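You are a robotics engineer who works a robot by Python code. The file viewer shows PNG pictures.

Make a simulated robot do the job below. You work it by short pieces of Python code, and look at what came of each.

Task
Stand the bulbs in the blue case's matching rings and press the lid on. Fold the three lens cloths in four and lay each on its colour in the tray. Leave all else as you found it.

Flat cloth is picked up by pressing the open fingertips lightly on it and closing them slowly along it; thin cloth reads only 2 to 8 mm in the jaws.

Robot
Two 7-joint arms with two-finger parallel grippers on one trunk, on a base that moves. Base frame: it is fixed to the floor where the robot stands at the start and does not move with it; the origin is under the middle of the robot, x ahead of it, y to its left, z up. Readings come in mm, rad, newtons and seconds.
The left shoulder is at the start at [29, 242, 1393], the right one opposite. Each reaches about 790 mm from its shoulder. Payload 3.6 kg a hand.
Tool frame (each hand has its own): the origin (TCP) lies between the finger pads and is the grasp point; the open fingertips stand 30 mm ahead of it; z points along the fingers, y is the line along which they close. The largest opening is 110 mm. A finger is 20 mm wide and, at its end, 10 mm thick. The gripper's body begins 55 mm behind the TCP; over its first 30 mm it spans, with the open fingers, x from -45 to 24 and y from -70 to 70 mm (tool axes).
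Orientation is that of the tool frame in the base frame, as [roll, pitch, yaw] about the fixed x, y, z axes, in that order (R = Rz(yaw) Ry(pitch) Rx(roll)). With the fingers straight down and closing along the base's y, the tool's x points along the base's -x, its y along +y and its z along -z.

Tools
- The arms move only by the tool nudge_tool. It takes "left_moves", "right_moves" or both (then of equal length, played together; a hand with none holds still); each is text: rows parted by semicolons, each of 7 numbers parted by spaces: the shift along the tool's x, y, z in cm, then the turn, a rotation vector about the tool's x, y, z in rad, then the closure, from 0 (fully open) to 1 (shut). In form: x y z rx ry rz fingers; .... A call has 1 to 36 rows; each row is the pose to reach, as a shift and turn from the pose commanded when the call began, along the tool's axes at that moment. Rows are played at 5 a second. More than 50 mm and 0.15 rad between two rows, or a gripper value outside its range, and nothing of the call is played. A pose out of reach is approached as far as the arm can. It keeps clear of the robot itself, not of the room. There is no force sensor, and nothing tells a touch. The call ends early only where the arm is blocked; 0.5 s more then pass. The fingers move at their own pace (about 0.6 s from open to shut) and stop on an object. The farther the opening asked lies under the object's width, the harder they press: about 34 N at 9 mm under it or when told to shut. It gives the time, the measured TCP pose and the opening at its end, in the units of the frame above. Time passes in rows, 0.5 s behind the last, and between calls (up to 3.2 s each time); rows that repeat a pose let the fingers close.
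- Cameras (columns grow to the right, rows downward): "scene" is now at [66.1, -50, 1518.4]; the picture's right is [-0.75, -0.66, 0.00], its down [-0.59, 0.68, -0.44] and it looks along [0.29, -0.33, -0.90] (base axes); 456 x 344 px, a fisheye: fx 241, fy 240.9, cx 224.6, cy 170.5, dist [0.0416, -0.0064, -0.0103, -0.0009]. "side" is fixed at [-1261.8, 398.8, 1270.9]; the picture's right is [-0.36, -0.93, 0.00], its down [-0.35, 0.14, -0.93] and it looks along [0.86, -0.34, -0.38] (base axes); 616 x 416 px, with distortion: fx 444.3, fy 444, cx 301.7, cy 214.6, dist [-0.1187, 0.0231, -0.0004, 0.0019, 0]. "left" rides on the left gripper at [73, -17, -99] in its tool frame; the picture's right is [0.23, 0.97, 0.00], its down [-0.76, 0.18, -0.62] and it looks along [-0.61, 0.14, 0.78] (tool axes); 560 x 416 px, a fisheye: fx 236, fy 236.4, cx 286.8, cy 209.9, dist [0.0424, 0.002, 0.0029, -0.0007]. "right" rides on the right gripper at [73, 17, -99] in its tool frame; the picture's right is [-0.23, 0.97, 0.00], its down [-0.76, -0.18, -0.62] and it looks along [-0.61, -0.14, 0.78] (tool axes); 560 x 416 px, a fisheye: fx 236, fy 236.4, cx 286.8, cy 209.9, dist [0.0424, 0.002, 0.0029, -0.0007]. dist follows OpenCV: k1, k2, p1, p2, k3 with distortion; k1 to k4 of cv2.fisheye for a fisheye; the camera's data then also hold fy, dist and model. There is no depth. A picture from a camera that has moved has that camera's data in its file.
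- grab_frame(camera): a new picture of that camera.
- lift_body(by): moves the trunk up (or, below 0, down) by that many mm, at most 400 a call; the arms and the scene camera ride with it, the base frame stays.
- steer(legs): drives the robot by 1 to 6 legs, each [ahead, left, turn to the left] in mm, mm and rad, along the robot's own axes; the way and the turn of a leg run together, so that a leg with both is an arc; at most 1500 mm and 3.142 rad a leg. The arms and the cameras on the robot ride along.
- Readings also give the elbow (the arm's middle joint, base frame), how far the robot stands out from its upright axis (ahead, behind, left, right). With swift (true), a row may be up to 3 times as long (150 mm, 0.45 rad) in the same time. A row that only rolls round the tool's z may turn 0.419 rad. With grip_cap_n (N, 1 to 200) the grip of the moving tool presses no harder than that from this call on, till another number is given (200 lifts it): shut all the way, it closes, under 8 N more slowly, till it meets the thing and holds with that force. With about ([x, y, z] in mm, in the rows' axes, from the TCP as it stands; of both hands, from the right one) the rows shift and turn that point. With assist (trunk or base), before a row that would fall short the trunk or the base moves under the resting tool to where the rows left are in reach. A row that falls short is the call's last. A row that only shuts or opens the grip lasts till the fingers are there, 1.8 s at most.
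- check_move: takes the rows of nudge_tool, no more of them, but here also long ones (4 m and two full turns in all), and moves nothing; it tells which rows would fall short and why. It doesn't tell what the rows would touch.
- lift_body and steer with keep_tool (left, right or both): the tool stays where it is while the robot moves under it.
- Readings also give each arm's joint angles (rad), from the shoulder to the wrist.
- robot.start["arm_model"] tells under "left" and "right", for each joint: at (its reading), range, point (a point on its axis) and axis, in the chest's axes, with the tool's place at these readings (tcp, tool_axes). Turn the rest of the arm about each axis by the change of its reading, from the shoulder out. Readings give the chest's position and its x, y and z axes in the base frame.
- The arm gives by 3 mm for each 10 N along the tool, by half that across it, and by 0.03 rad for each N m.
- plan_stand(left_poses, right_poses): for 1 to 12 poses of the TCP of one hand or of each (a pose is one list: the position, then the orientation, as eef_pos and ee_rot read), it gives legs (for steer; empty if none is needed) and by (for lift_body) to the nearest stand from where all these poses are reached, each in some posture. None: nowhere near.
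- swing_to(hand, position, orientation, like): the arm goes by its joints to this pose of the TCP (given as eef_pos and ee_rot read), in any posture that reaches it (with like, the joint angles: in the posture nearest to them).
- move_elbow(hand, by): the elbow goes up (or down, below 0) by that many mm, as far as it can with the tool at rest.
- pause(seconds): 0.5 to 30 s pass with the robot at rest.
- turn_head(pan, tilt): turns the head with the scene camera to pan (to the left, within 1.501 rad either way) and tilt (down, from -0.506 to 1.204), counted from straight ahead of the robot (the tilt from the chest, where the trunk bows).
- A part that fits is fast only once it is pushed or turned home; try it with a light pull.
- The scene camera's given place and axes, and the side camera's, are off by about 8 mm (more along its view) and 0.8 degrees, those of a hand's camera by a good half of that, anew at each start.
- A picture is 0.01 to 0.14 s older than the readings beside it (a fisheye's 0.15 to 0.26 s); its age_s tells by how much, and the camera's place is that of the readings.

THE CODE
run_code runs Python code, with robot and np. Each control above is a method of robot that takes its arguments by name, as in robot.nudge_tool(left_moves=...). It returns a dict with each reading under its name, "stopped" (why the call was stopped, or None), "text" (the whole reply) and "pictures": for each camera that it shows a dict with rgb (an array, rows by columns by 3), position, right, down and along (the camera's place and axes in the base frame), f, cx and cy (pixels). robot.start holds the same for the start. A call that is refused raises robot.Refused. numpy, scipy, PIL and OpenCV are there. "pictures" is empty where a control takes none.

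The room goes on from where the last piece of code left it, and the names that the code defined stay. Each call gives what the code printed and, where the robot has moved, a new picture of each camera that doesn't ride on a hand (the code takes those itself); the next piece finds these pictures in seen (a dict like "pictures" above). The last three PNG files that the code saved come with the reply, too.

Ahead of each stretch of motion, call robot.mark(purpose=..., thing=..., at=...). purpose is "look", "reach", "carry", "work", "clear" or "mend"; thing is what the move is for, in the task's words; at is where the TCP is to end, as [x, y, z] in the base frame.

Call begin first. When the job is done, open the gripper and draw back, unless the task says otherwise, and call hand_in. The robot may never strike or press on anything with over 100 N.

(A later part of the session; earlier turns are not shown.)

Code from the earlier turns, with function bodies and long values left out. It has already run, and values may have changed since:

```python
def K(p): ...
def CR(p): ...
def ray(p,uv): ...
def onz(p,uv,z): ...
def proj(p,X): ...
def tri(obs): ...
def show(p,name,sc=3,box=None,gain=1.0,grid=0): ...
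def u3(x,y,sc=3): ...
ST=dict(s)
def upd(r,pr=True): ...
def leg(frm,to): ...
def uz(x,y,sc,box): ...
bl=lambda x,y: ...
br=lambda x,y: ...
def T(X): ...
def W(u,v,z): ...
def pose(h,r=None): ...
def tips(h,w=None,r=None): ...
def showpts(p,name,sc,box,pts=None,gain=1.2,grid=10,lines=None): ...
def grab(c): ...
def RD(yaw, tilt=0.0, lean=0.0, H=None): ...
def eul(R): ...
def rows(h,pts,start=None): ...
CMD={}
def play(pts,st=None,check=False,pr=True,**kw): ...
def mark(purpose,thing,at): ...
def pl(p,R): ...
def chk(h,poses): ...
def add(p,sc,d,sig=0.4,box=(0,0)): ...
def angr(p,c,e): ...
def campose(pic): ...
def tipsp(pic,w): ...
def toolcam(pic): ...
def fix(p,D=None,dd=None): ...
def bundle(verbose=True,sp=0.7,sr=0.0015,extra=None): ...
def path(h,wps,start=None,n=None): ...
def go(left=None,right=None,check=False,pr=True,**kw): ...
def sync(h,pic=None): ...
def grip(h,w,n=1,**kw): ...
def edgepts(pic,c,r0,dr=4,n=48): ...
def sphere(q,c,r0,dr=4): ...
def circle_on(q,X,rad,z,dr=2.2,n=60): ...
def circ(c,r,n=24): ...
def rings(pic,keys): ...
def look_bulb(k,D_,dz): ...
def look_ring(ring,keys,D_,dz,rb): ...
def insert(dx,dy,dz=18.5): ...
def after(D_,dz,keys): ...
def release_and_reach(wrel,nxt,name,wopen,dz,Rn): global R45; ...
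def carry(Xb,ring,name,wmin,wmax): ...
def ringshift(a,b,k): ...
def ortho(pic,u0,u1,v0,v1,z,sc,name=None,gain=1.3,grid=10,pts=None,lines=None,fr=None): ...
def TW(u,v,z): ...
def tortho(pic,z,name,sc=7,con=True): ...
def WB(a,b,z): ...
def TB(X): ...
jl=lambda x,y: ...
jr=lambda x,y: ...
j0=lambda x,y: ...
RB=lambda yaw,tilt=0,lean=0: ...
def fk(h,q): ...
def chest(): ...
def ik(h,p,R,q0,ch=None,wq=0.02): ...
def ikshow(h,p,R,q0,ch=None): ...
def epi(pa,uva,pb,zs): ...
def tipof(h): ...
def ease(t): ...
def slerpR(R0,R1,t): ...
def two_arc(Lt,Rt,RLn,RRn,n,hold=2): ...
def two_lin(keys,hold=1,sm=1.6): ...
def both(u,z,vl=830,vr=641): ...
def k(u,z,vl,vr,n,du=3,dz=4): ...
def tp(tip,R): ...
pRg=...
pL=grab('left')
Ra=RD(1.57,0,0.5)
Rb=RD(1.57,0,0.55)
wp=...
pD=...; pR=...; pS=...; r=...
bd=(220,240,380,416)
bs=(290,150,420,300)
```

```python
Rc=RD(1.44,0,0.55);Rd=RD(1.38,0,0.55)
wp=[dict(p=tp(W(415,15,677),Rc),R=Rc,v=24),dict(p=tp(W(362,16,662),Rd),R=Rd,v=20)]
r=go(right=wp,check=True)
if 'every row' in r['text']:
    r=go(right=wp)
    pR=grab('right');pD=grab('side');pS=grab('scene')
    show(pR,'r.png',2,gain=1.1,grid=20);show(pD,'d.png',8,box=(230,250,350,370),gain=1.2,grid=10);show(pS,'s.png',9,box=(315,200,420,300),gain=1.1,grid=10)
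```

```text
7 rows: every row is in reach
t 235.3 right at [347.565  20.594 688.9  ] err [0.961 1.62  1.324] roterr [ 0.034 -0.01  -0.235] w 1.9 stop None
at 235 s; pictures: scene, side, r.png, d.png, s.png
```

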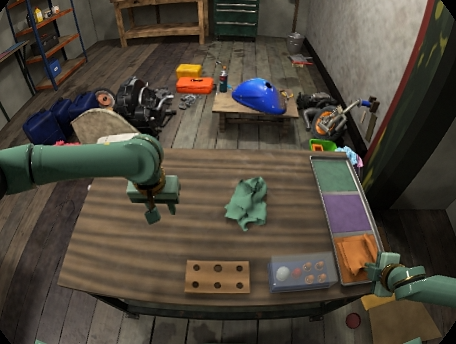

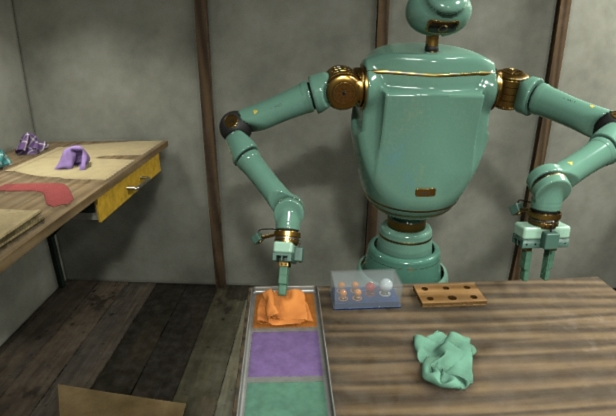

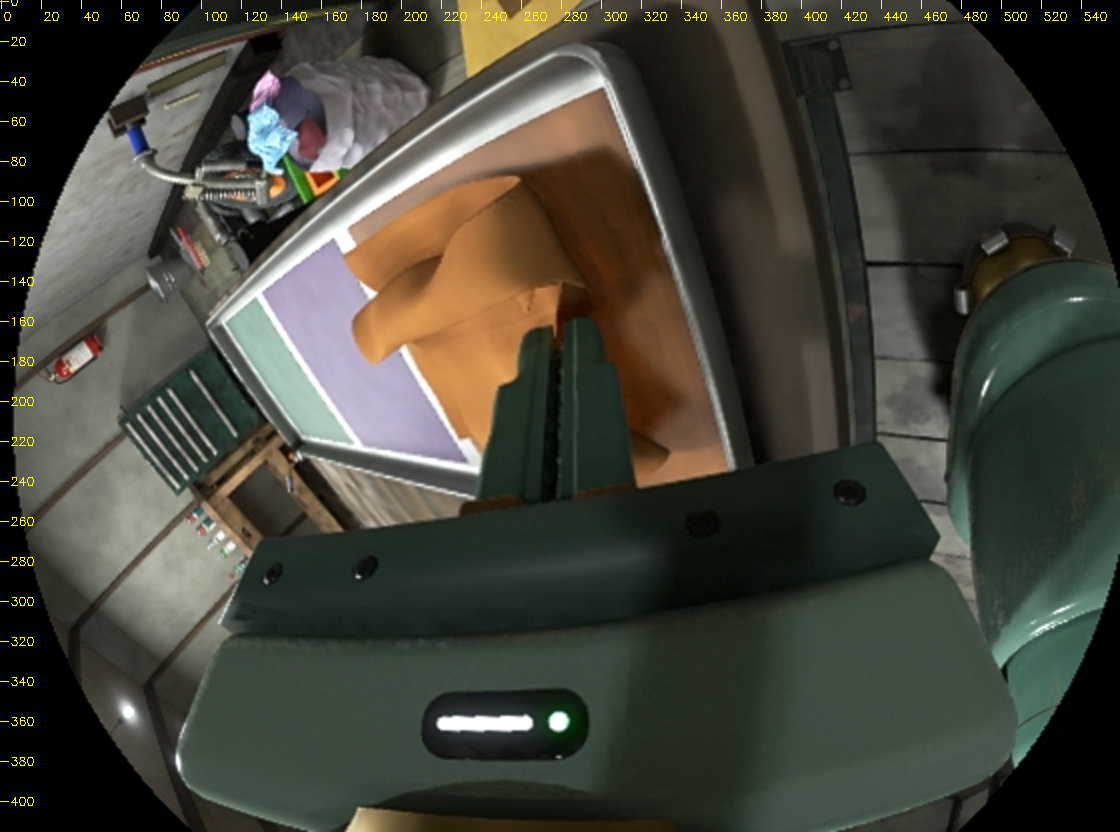

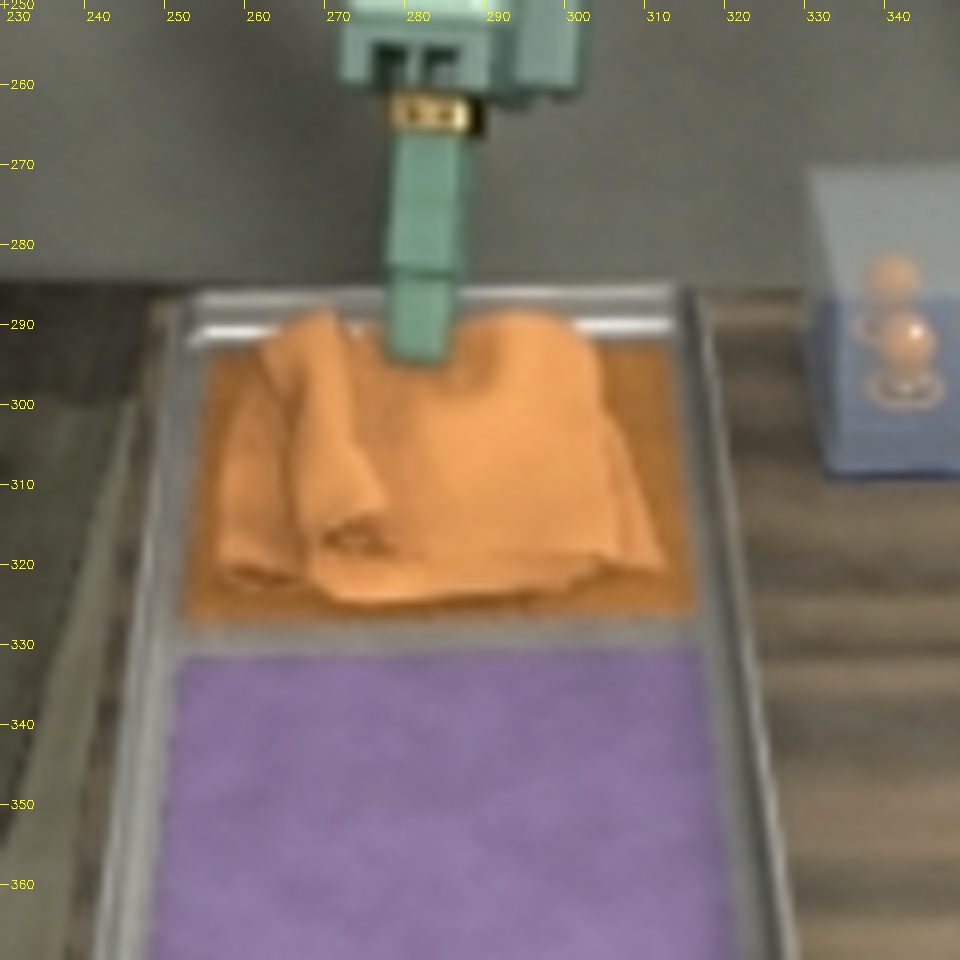

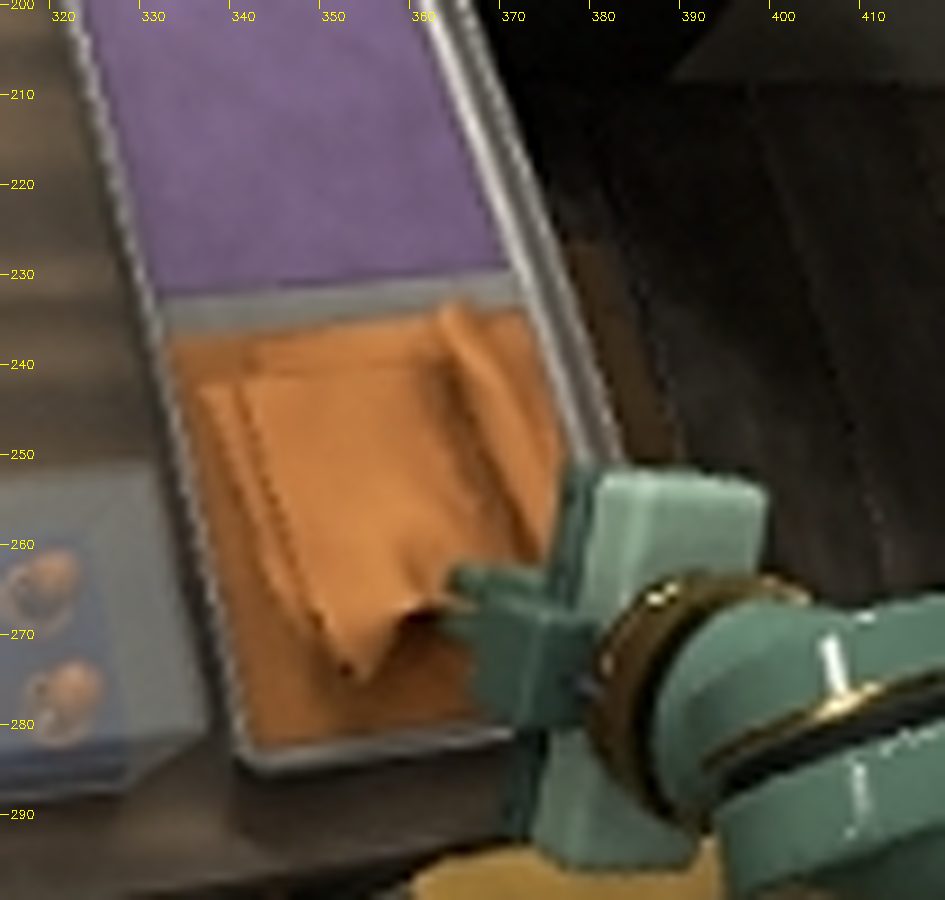

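```python
p0,R0=CMD['right']; Re=RD(1.45,0,0.2); pe=tp(W(385,10,725),Re)
mark('clear','orange lens cloth',pe)
wp=[dict(p=p0+np.array([0,0,1.]),w=22,t=2.2,sm=1.2),dict(p=p0-28*R0[:,2]+np.array([0,0,6.]),t=1.8),dict(p=pe,R=Re,w=22,v=25)]
r=go(right=wp)
pR=grab('right');pD=grab('side');pS=grab('scene')
show(pR,'r.png',2,gain=1.1,grid=20);show(pD,'d.png',8,box=(230,250,350,370),gain=1.2,grid=10);show(pS,'s.png',9,box=(315,200,420,300),gain=1.1,grid=10)
```

```text
t 238.0 right at [380.556  12.342 755.   ] err [1.473 1.623 0.598] roterr [-0.195 -0.029  0.147] w 22.0 stop None
at 238 s; pictures: scene, side, r.png, d.png, s.png
```

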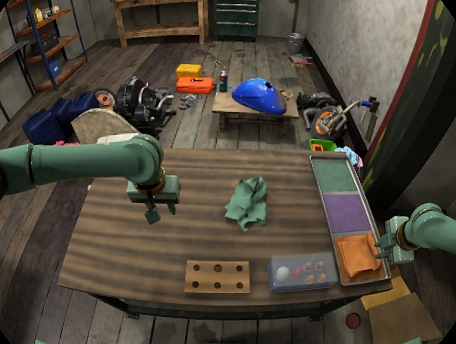

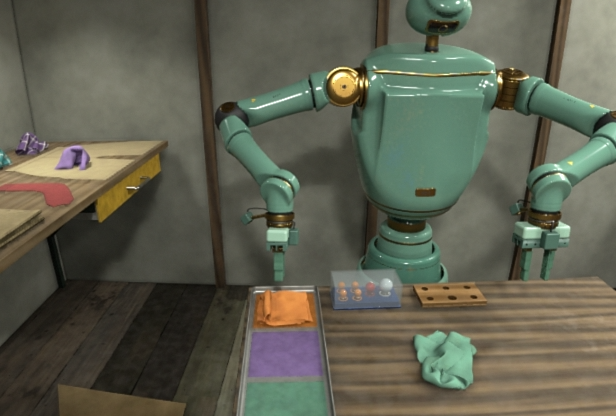

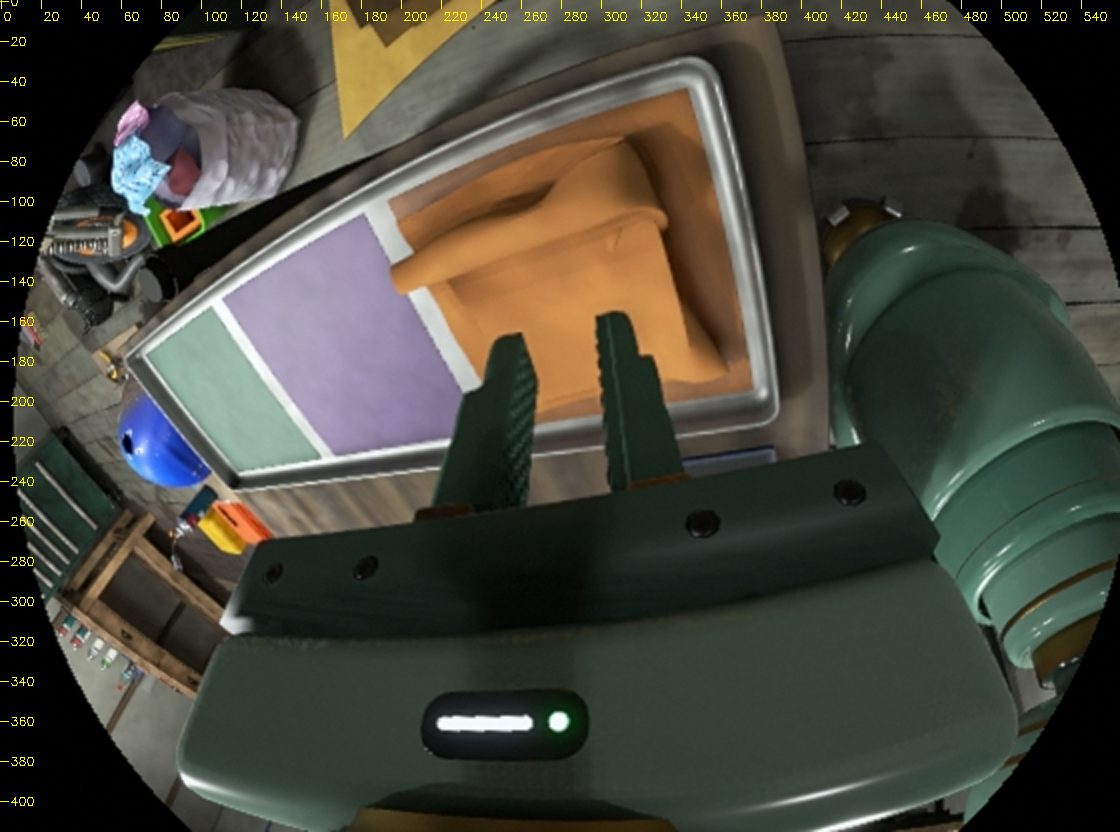

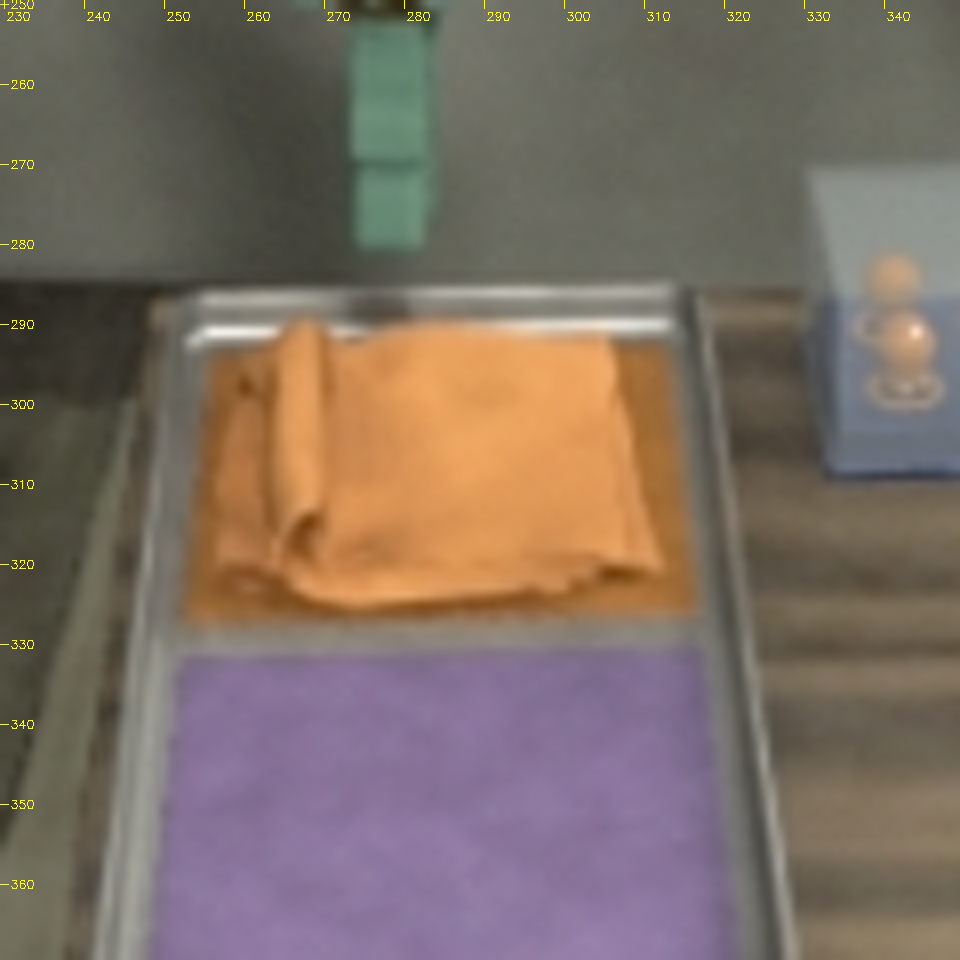

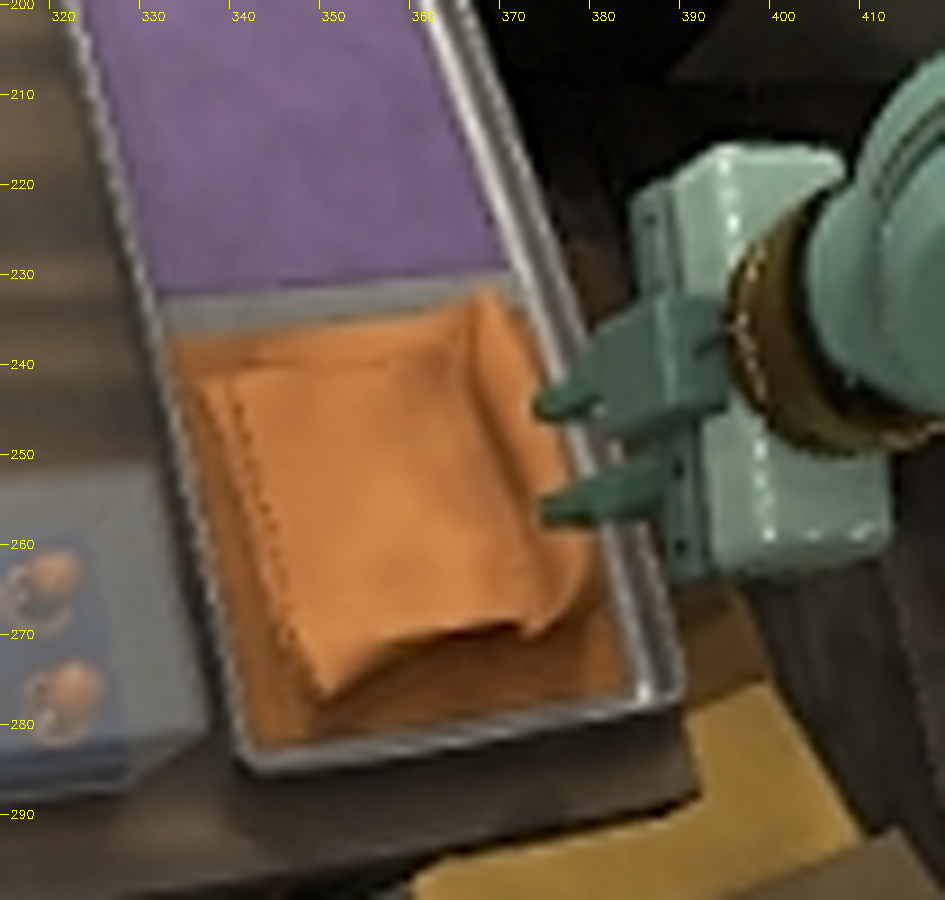

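```python
bd=(230,250,350,370);bs=(315,200,420,300)
for nm,obs in [('curl far top',[(fix(pR),u3(398,290,2)),(fix(pS),uz(484,292,9,bs)),(fix(pD),uz(318,518,8,bd))]),
 ('curl near top',[(fix(pR),u3(666,222,2)),(fix(pS),uz(528,638,9,bs)),(fix(pD),uz(312,322,8,bd))]),
 ('bottom crease corner',[(fix(pR),u3(392,212,2)),(fix(pD),uz(215,560,8,bd))]),
 ('left far bottom',[(fix(pS),uz(198,385,9,bs)),(fix(pD),uz(663,570,8,bd))]),
 ('left far top',[(fix(pS),uz(230,380,9,bs)),(fix(pD),uz(622,557,8,bd))]),
 ('fold left',[(fix(pS),uz(327,700,9,bs)),(fix(pR),u3(726,372,2)),(fix(pD),uz(612,340,8,bd))]),
 ('fold right',[(fix(pR),u3(625,138,2)),(fix(pD),uz(240,358,8,bd))])]:
    X,e=tri(obs); print(nm,T(X),np.round(e,1))
show(pR,'r.png',6,box=(180,50,380,220),gain=1.2,grid=10)
_=ortho(pR,310,500,-70,120,655,5,'o.png',gain=1.2,grid=20)
```

```text
curl far top [468.22  -13.913 678.16 ] [1.4 2.4 1.9]
curl near top [347.858  -8.201 665.921] [6.  6.  9.6]
bottom crease corner [465.158 -44.249 660.241] [0.6 0.6]
left far bottom [456.393  88.067 646.1  ] [0.2 0.2]
left far top [455.372  76.666 650.039] [0.6 0.6]
fold left [340.245  77.201 656.396] [4.4 2.1 3.1]
fold right [356.763 -39.3   661.165] [1.3 1.3]
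at 238 s; pictures: r.png, o.png
```

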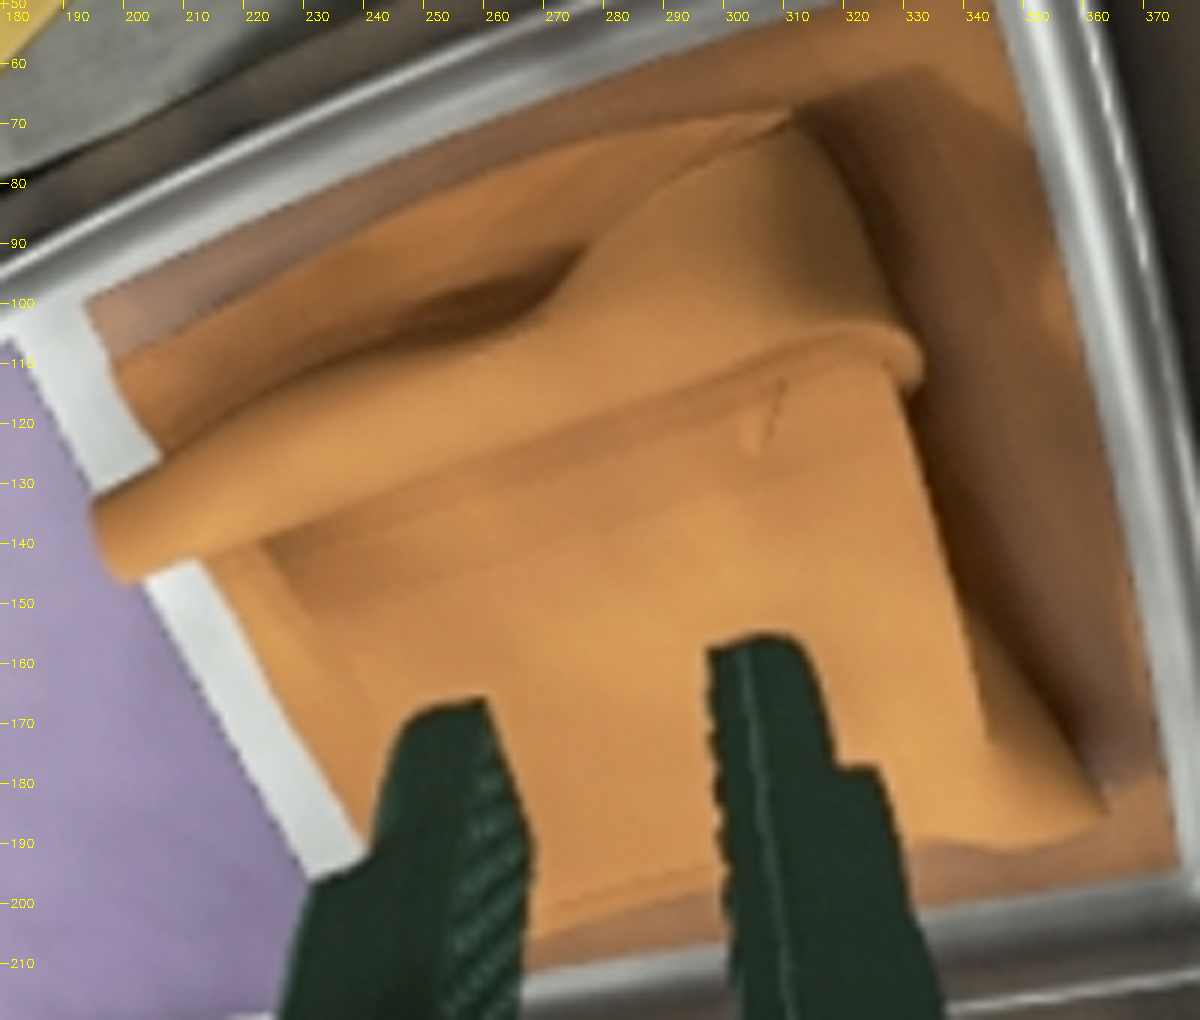

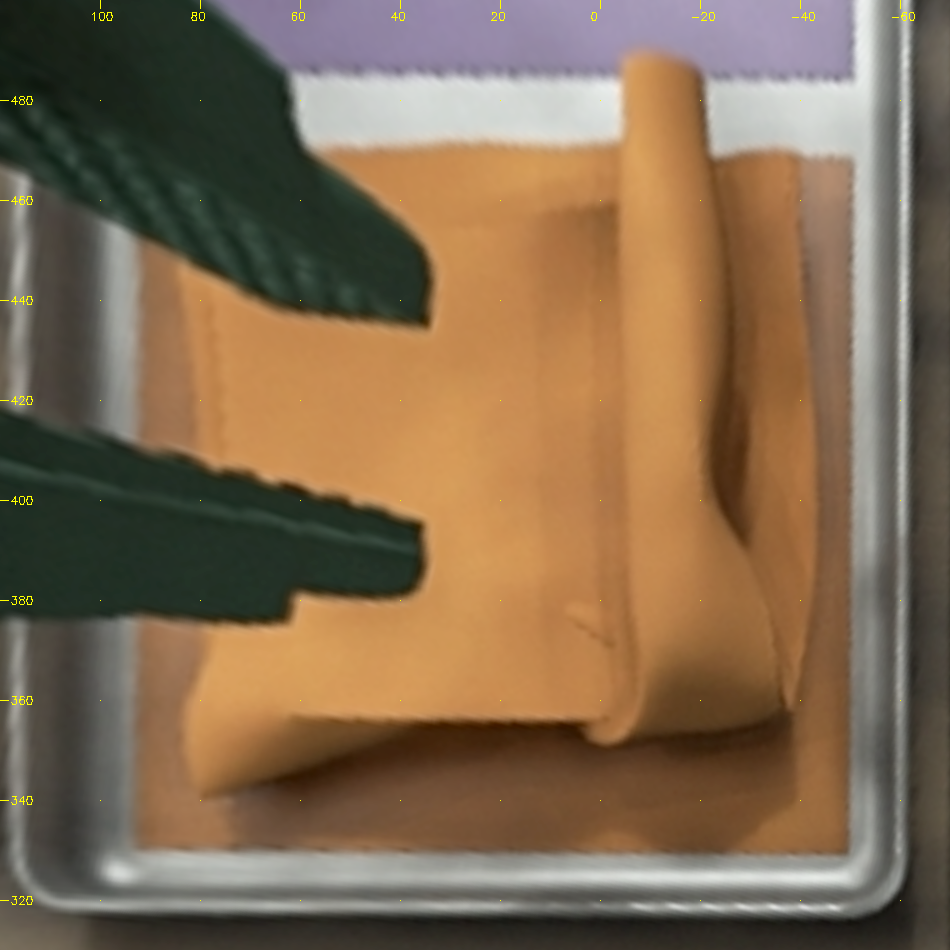

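```python
Rs=RD(1.57,0,0)
mark('work','orange lens cloth, smooth the edge',tp(W(402,-33,654),Rs))
wp=[dict(p=tp(W(402,-2,684),Rs),R=Rs,w=52,v=24,sm=1.2),dict(p=tp(W(402,-10,675),Rs),v=10),dict(p=tp(W(402,-22,670),Rs),v=10),dict(p=tp(W(402,-31,662),Rs),v=10),dict(p=tp(W(402,-33,653),Rs),v=8),dict(p=tp(W(402,-33,653),Rs),t=2.5),dict(p=tp(W(402,-30,720),Rs),v=30)]
r=go(right=wp)
pR=grab('right');pD=grab('side');pS=grab('scene')
show(pR,'r.png',2,gain=1.1,grid=20);show(pD,'d.png',8,box=(230,250,350,370),gain=1.2,grid=10);show(pS,'s.png',9,box=(315,200,420,300),gain=1.1,grid=10)
```

```text
t 240.9 right at [402.245 -32.363 752.3  ] err [ 0.245 -2.363  2.3  ] roterr [-0.148  0.172 -0.091] w 51.7 stop None
at 241 s; pictures: scene, side, r.png, d.png, s.png
```

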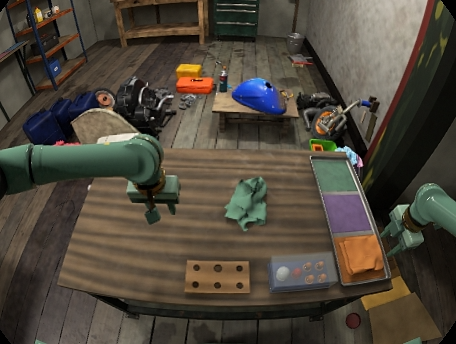

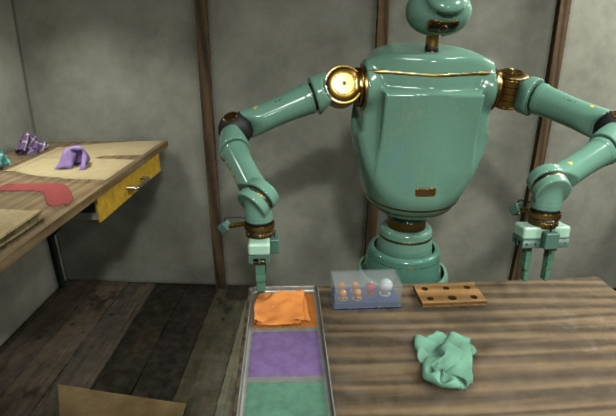

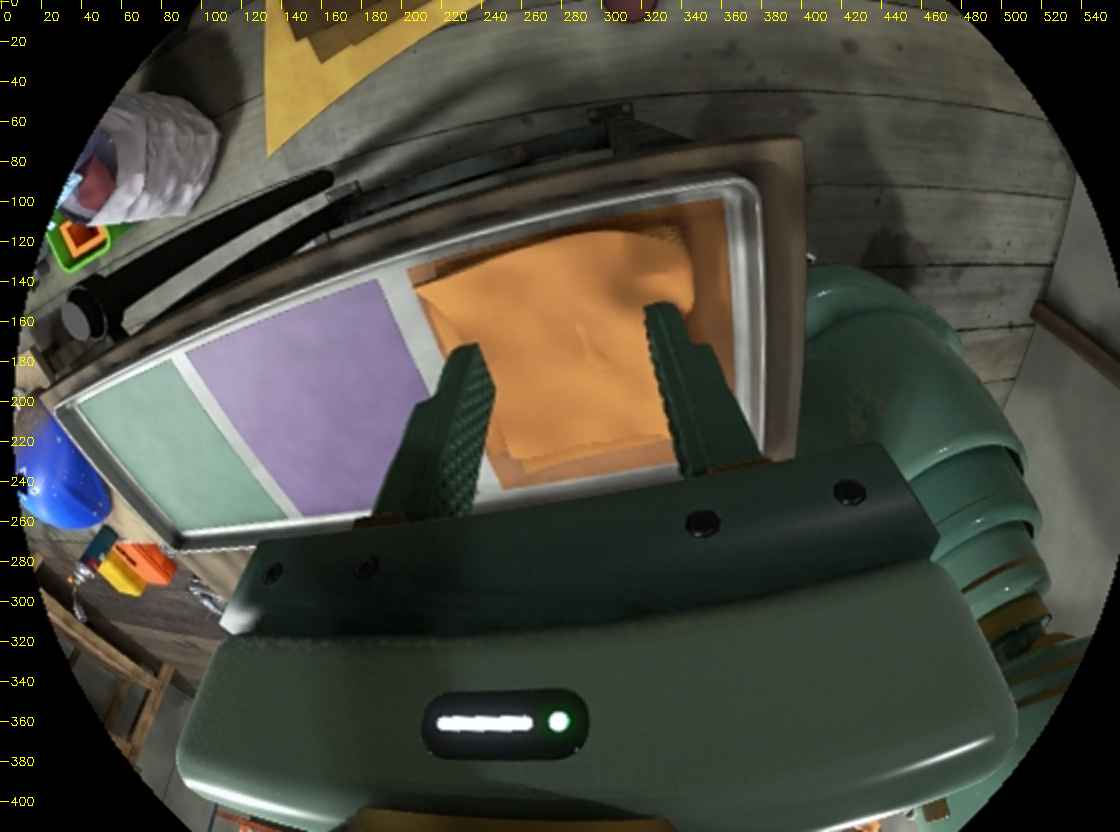

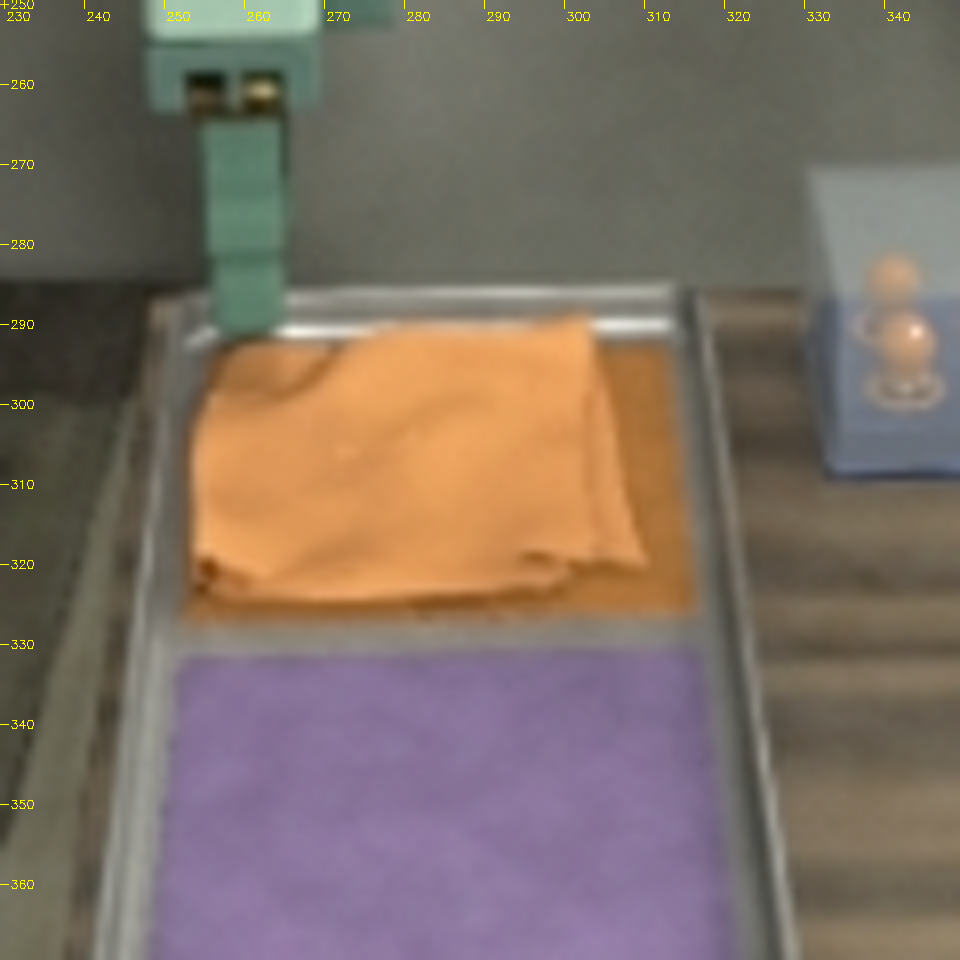

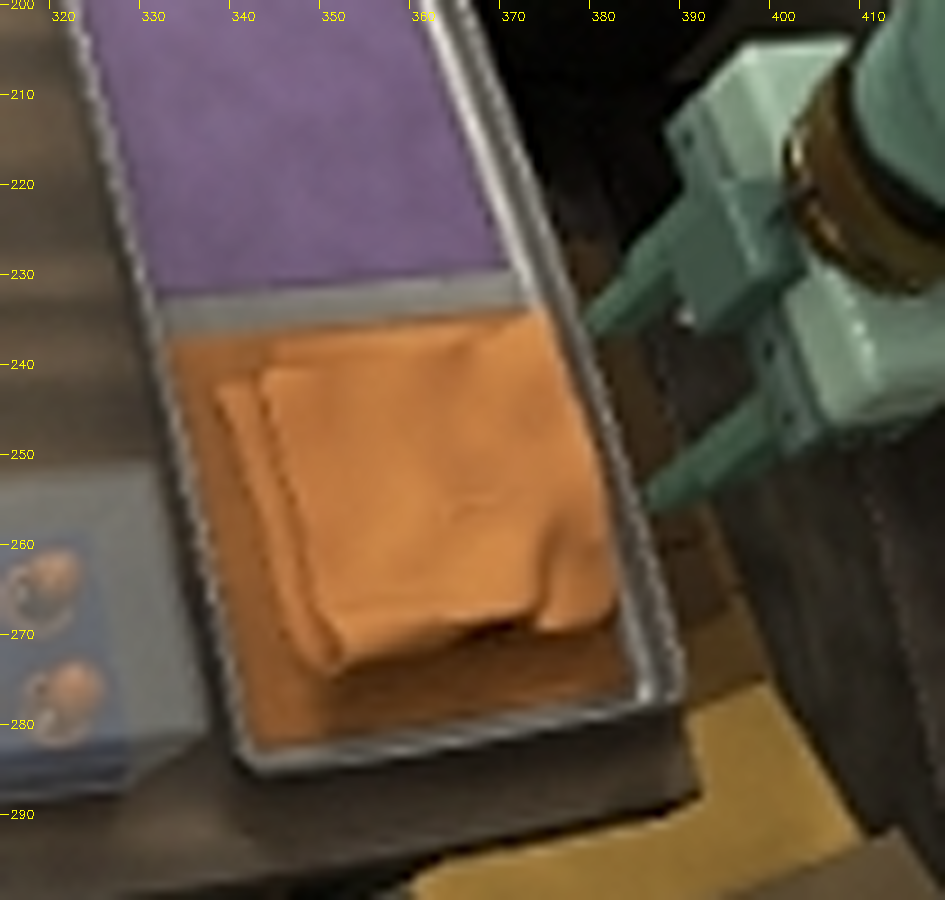

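```python
pL=grab('left');pS=grab('scene');pD=grab('side')
show(pRg,'r.png',8,box=(330,60,470,195),gain=0.9,grid=10)
show(pS,'s.png',14,box=(212,168,282,240),gain=1.0,grid=5)
show(pD,'d.png',12,box=(405,322,490,398),gain=1.0,grid=5)
```

```text
at 241 s; pictures: r.png, s.png, d.png
```

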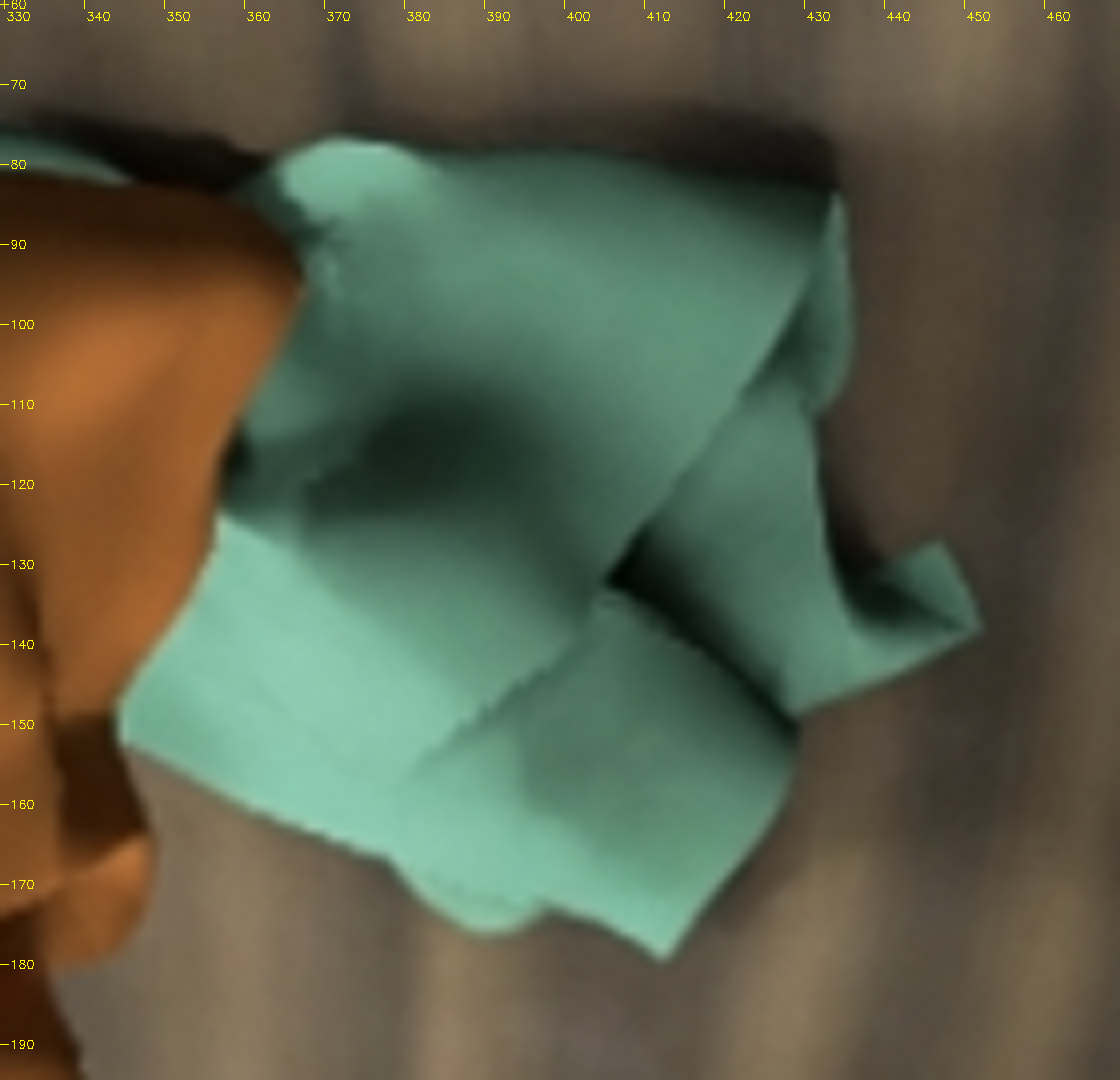

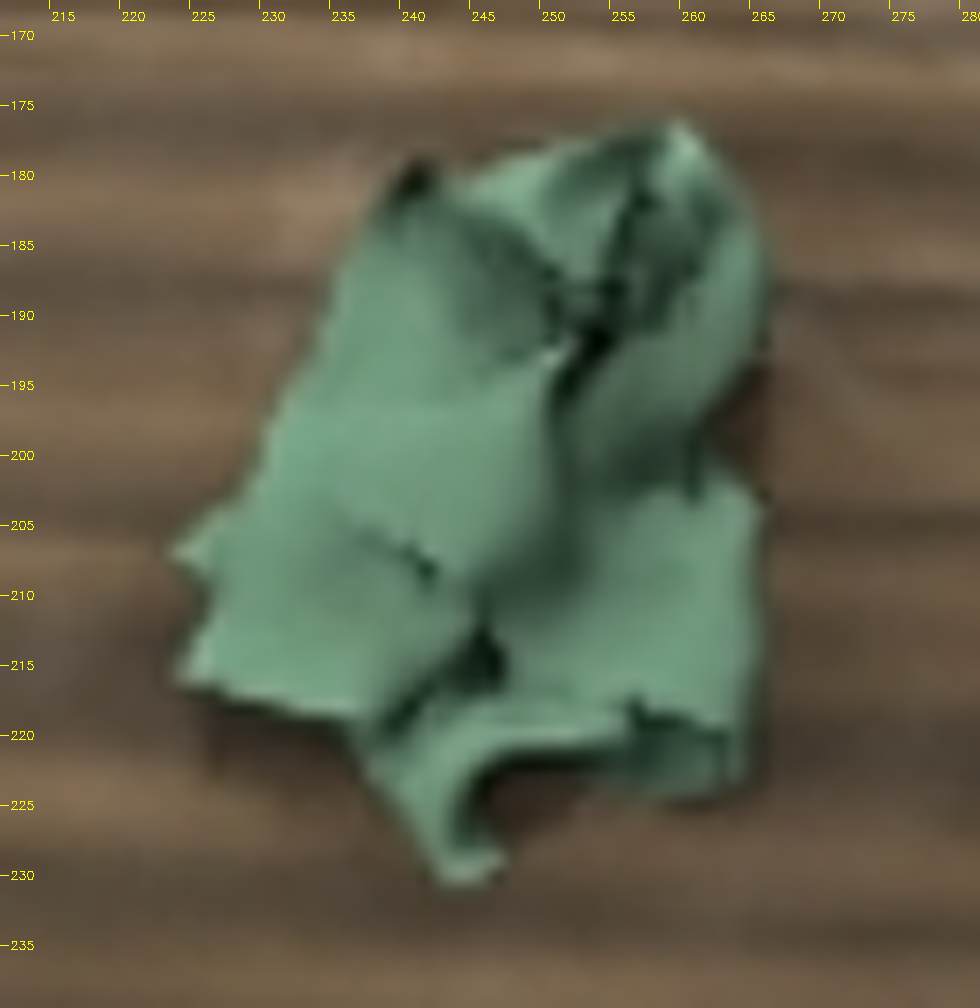

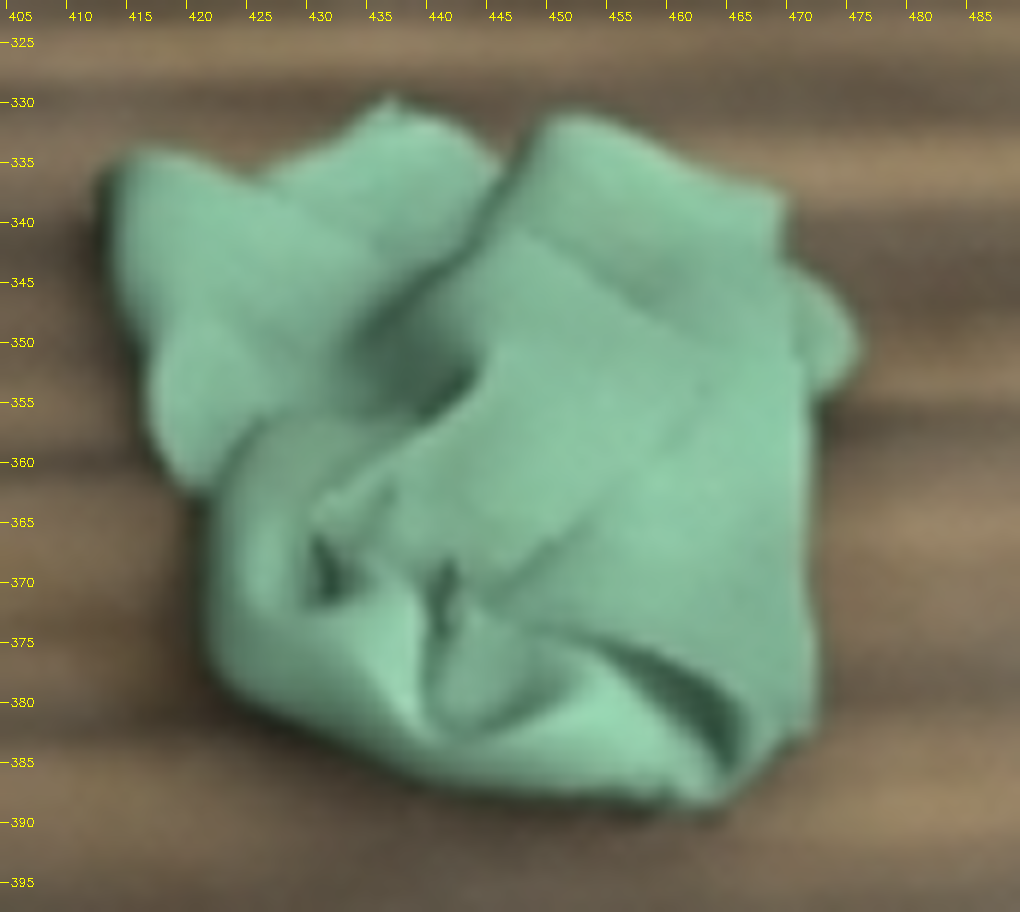

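```python
show(pL,'l.png',2,gain=1.1,grid=20)
show(pL,'l2.png',8,box=(30,90,170,220),gain=1.0,grid=10)
_=ortho(pS,470,710,270,480,650,4,'o.png',gain=1.0,grid=20)
```

```text
at 241 s; pictures: l.png, l2.png, o.png
```

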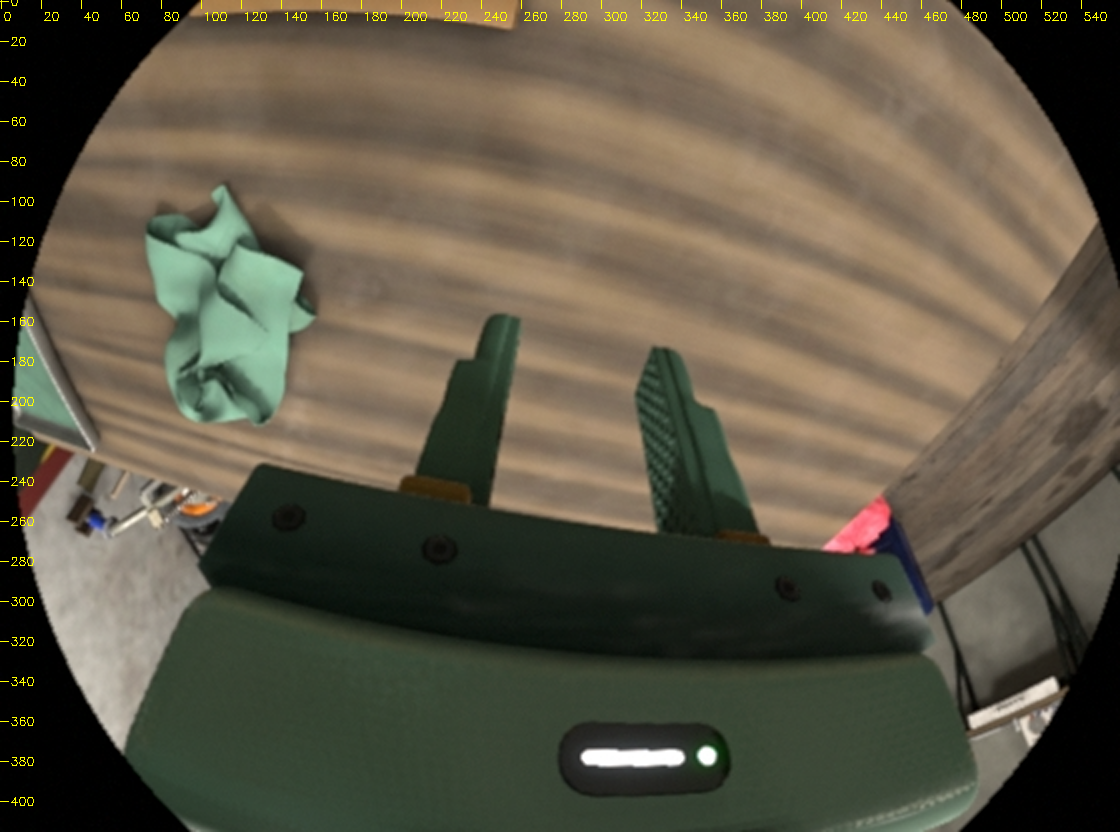

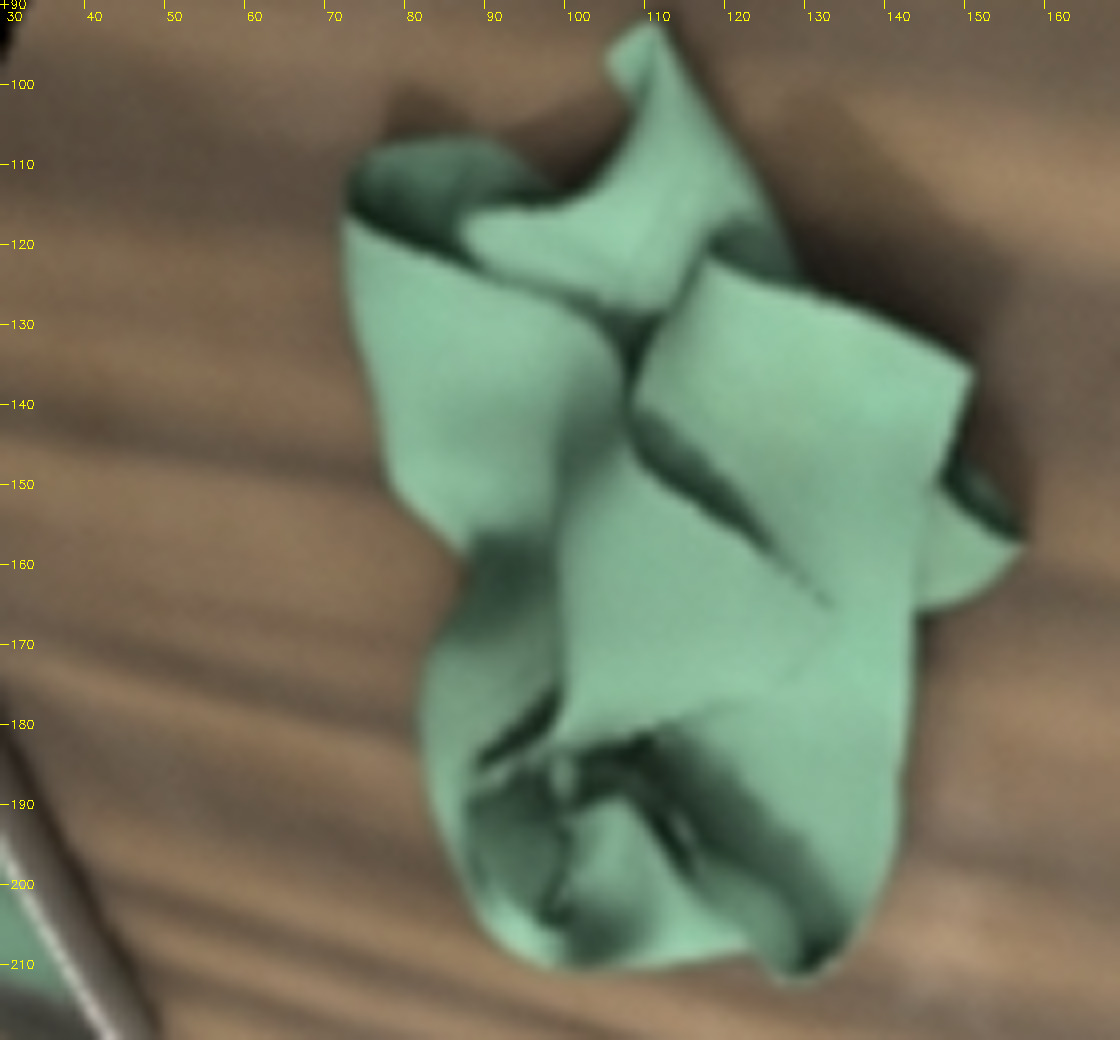

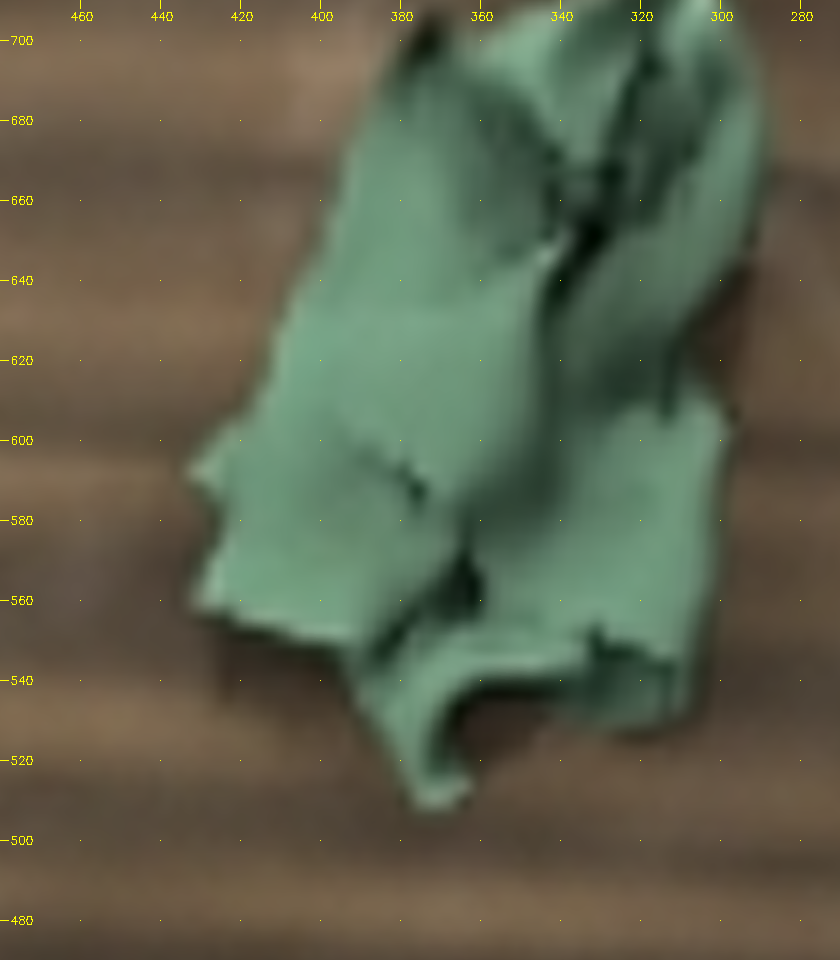

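```python
bR=(330,60,470,195);bS=(212,168,282,240);bD=(405,322,490,398);bL=(30,90,170,220)
def tr(nm,obs):
    X,e=tri(obs); print(nm,T(X),np.round(e,1)); return X
G1=tr('G1',[(fix(pRg),uz(666,962,8,bR)),(fix(pL),uz(976,372,8,bL)),(fix(pS),uz(178,682,14,bS)),(fix(pD),uz(788,197,12,bD))])
G1b=tr('G1 2',[(fix(pRg),uz(666,962,8,bR)),(fix(pL),uz(976,372,8,bL))])
E1=tr('edge1 knee',[(fix(pRg),uz(799,738,8,bR)),(fix(pL),uz(703,258,8,bL)),(fix(pD),uz(545,118,12,bD))])
LP=tr('loop',[(fix(pRg),uz(490,935,8,bR)),(fix(pL),uz(1025,546,8,bL)),(fix(pS),uz(170,552,14,bS)),(fix(pD),uz(860,345,12,bD))])
G2=tr('G2 a',[(fix(pRg),uz(982,630,8,bR)),(fix(pL),uz(655,20,8,bL))])
G2b=tr('G2 b',[(fix(pRg),uz(940,540,8,bR)),(fix(pL),uz(606,60,8,bL))])
E2=tr('edge2',[(fix(pRg),uz(548,906,8,bR)),(fix(pL),uz(942,484,8,bL))])
```

```text
G1 [556.699 433.414 655.387] [1.7 2.1 2.5 1.3]
G1 2 [556.539 434.097 657.381] [1.3 1.3]
edge1 knee [539.796 390.421 662.177] [3.2 1.8 1.7]
loop [590.821 435.09  649.77 ] [4.6 2.6 2.1 2.2]
G2 a [509.797 374.912 646.919] [1. 1.]
G2 b [517.622 361.954 644.389] [1.3 1.3]
edge2 [577.393 425.453 657.075] [1.6 1.6]
at 241 s; pictures: none, as the robot has not moved
```

```python
Rg=RD(-1.21,0.15); dd=np.array([0.35,-0.94]); ll=np.array([0.94,0.35])
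c_=np.array([556.7,433.8])+3*dd+2*ll
pg=tp(W(*c_,692),Rg)
Rst=RD(1.57,0.8); pst=tp(W(500,215,830),Rst)
mark('reach','green lens cloth, corner',tp(W(*c_,650),Rg))
Lw=[dict(p=tp(W(545,470,735),RD(-0.95,0.15)),R=RD(-0.95,0.15),w=27,om=0.14),dict(p=pg,R=Rg,w=27,v=25)]
Rw=[dict(p=tp(W(450,40,810),RD(1.57,0.25)),R=RD(1.57,0.25),w=32),dict(p=pst,R=Rst,w=32)]
r=go(left=Lw,right=Rw,check=True)
if 'every row' in r['text']:
    r=go(left=Lw,right=Rw)
    pL2=grab('left');pR=grab('right')
    show(pL2,'l.png',5,box=(180,60,400,260),gain=1.0,grid=10);show(pR,'r.png',2,gain=1.1,grid=20)
```

```text
11 rows: every row is in reach
t 243.6 left at [558.506 435.499 721.3  ] err [ 0.459 -0.376 -0.363] roterr [0.284 0.172 0.136] w 27.3 stop None
t 243.6 right at [499.617 195.415 851.8  ] err [-0.366  1.936  0.899] roterr [-0.075 -0.057  0.016] w 32.1 stop None
at 244 s; pictures: scene, side, l.png, r.png
```

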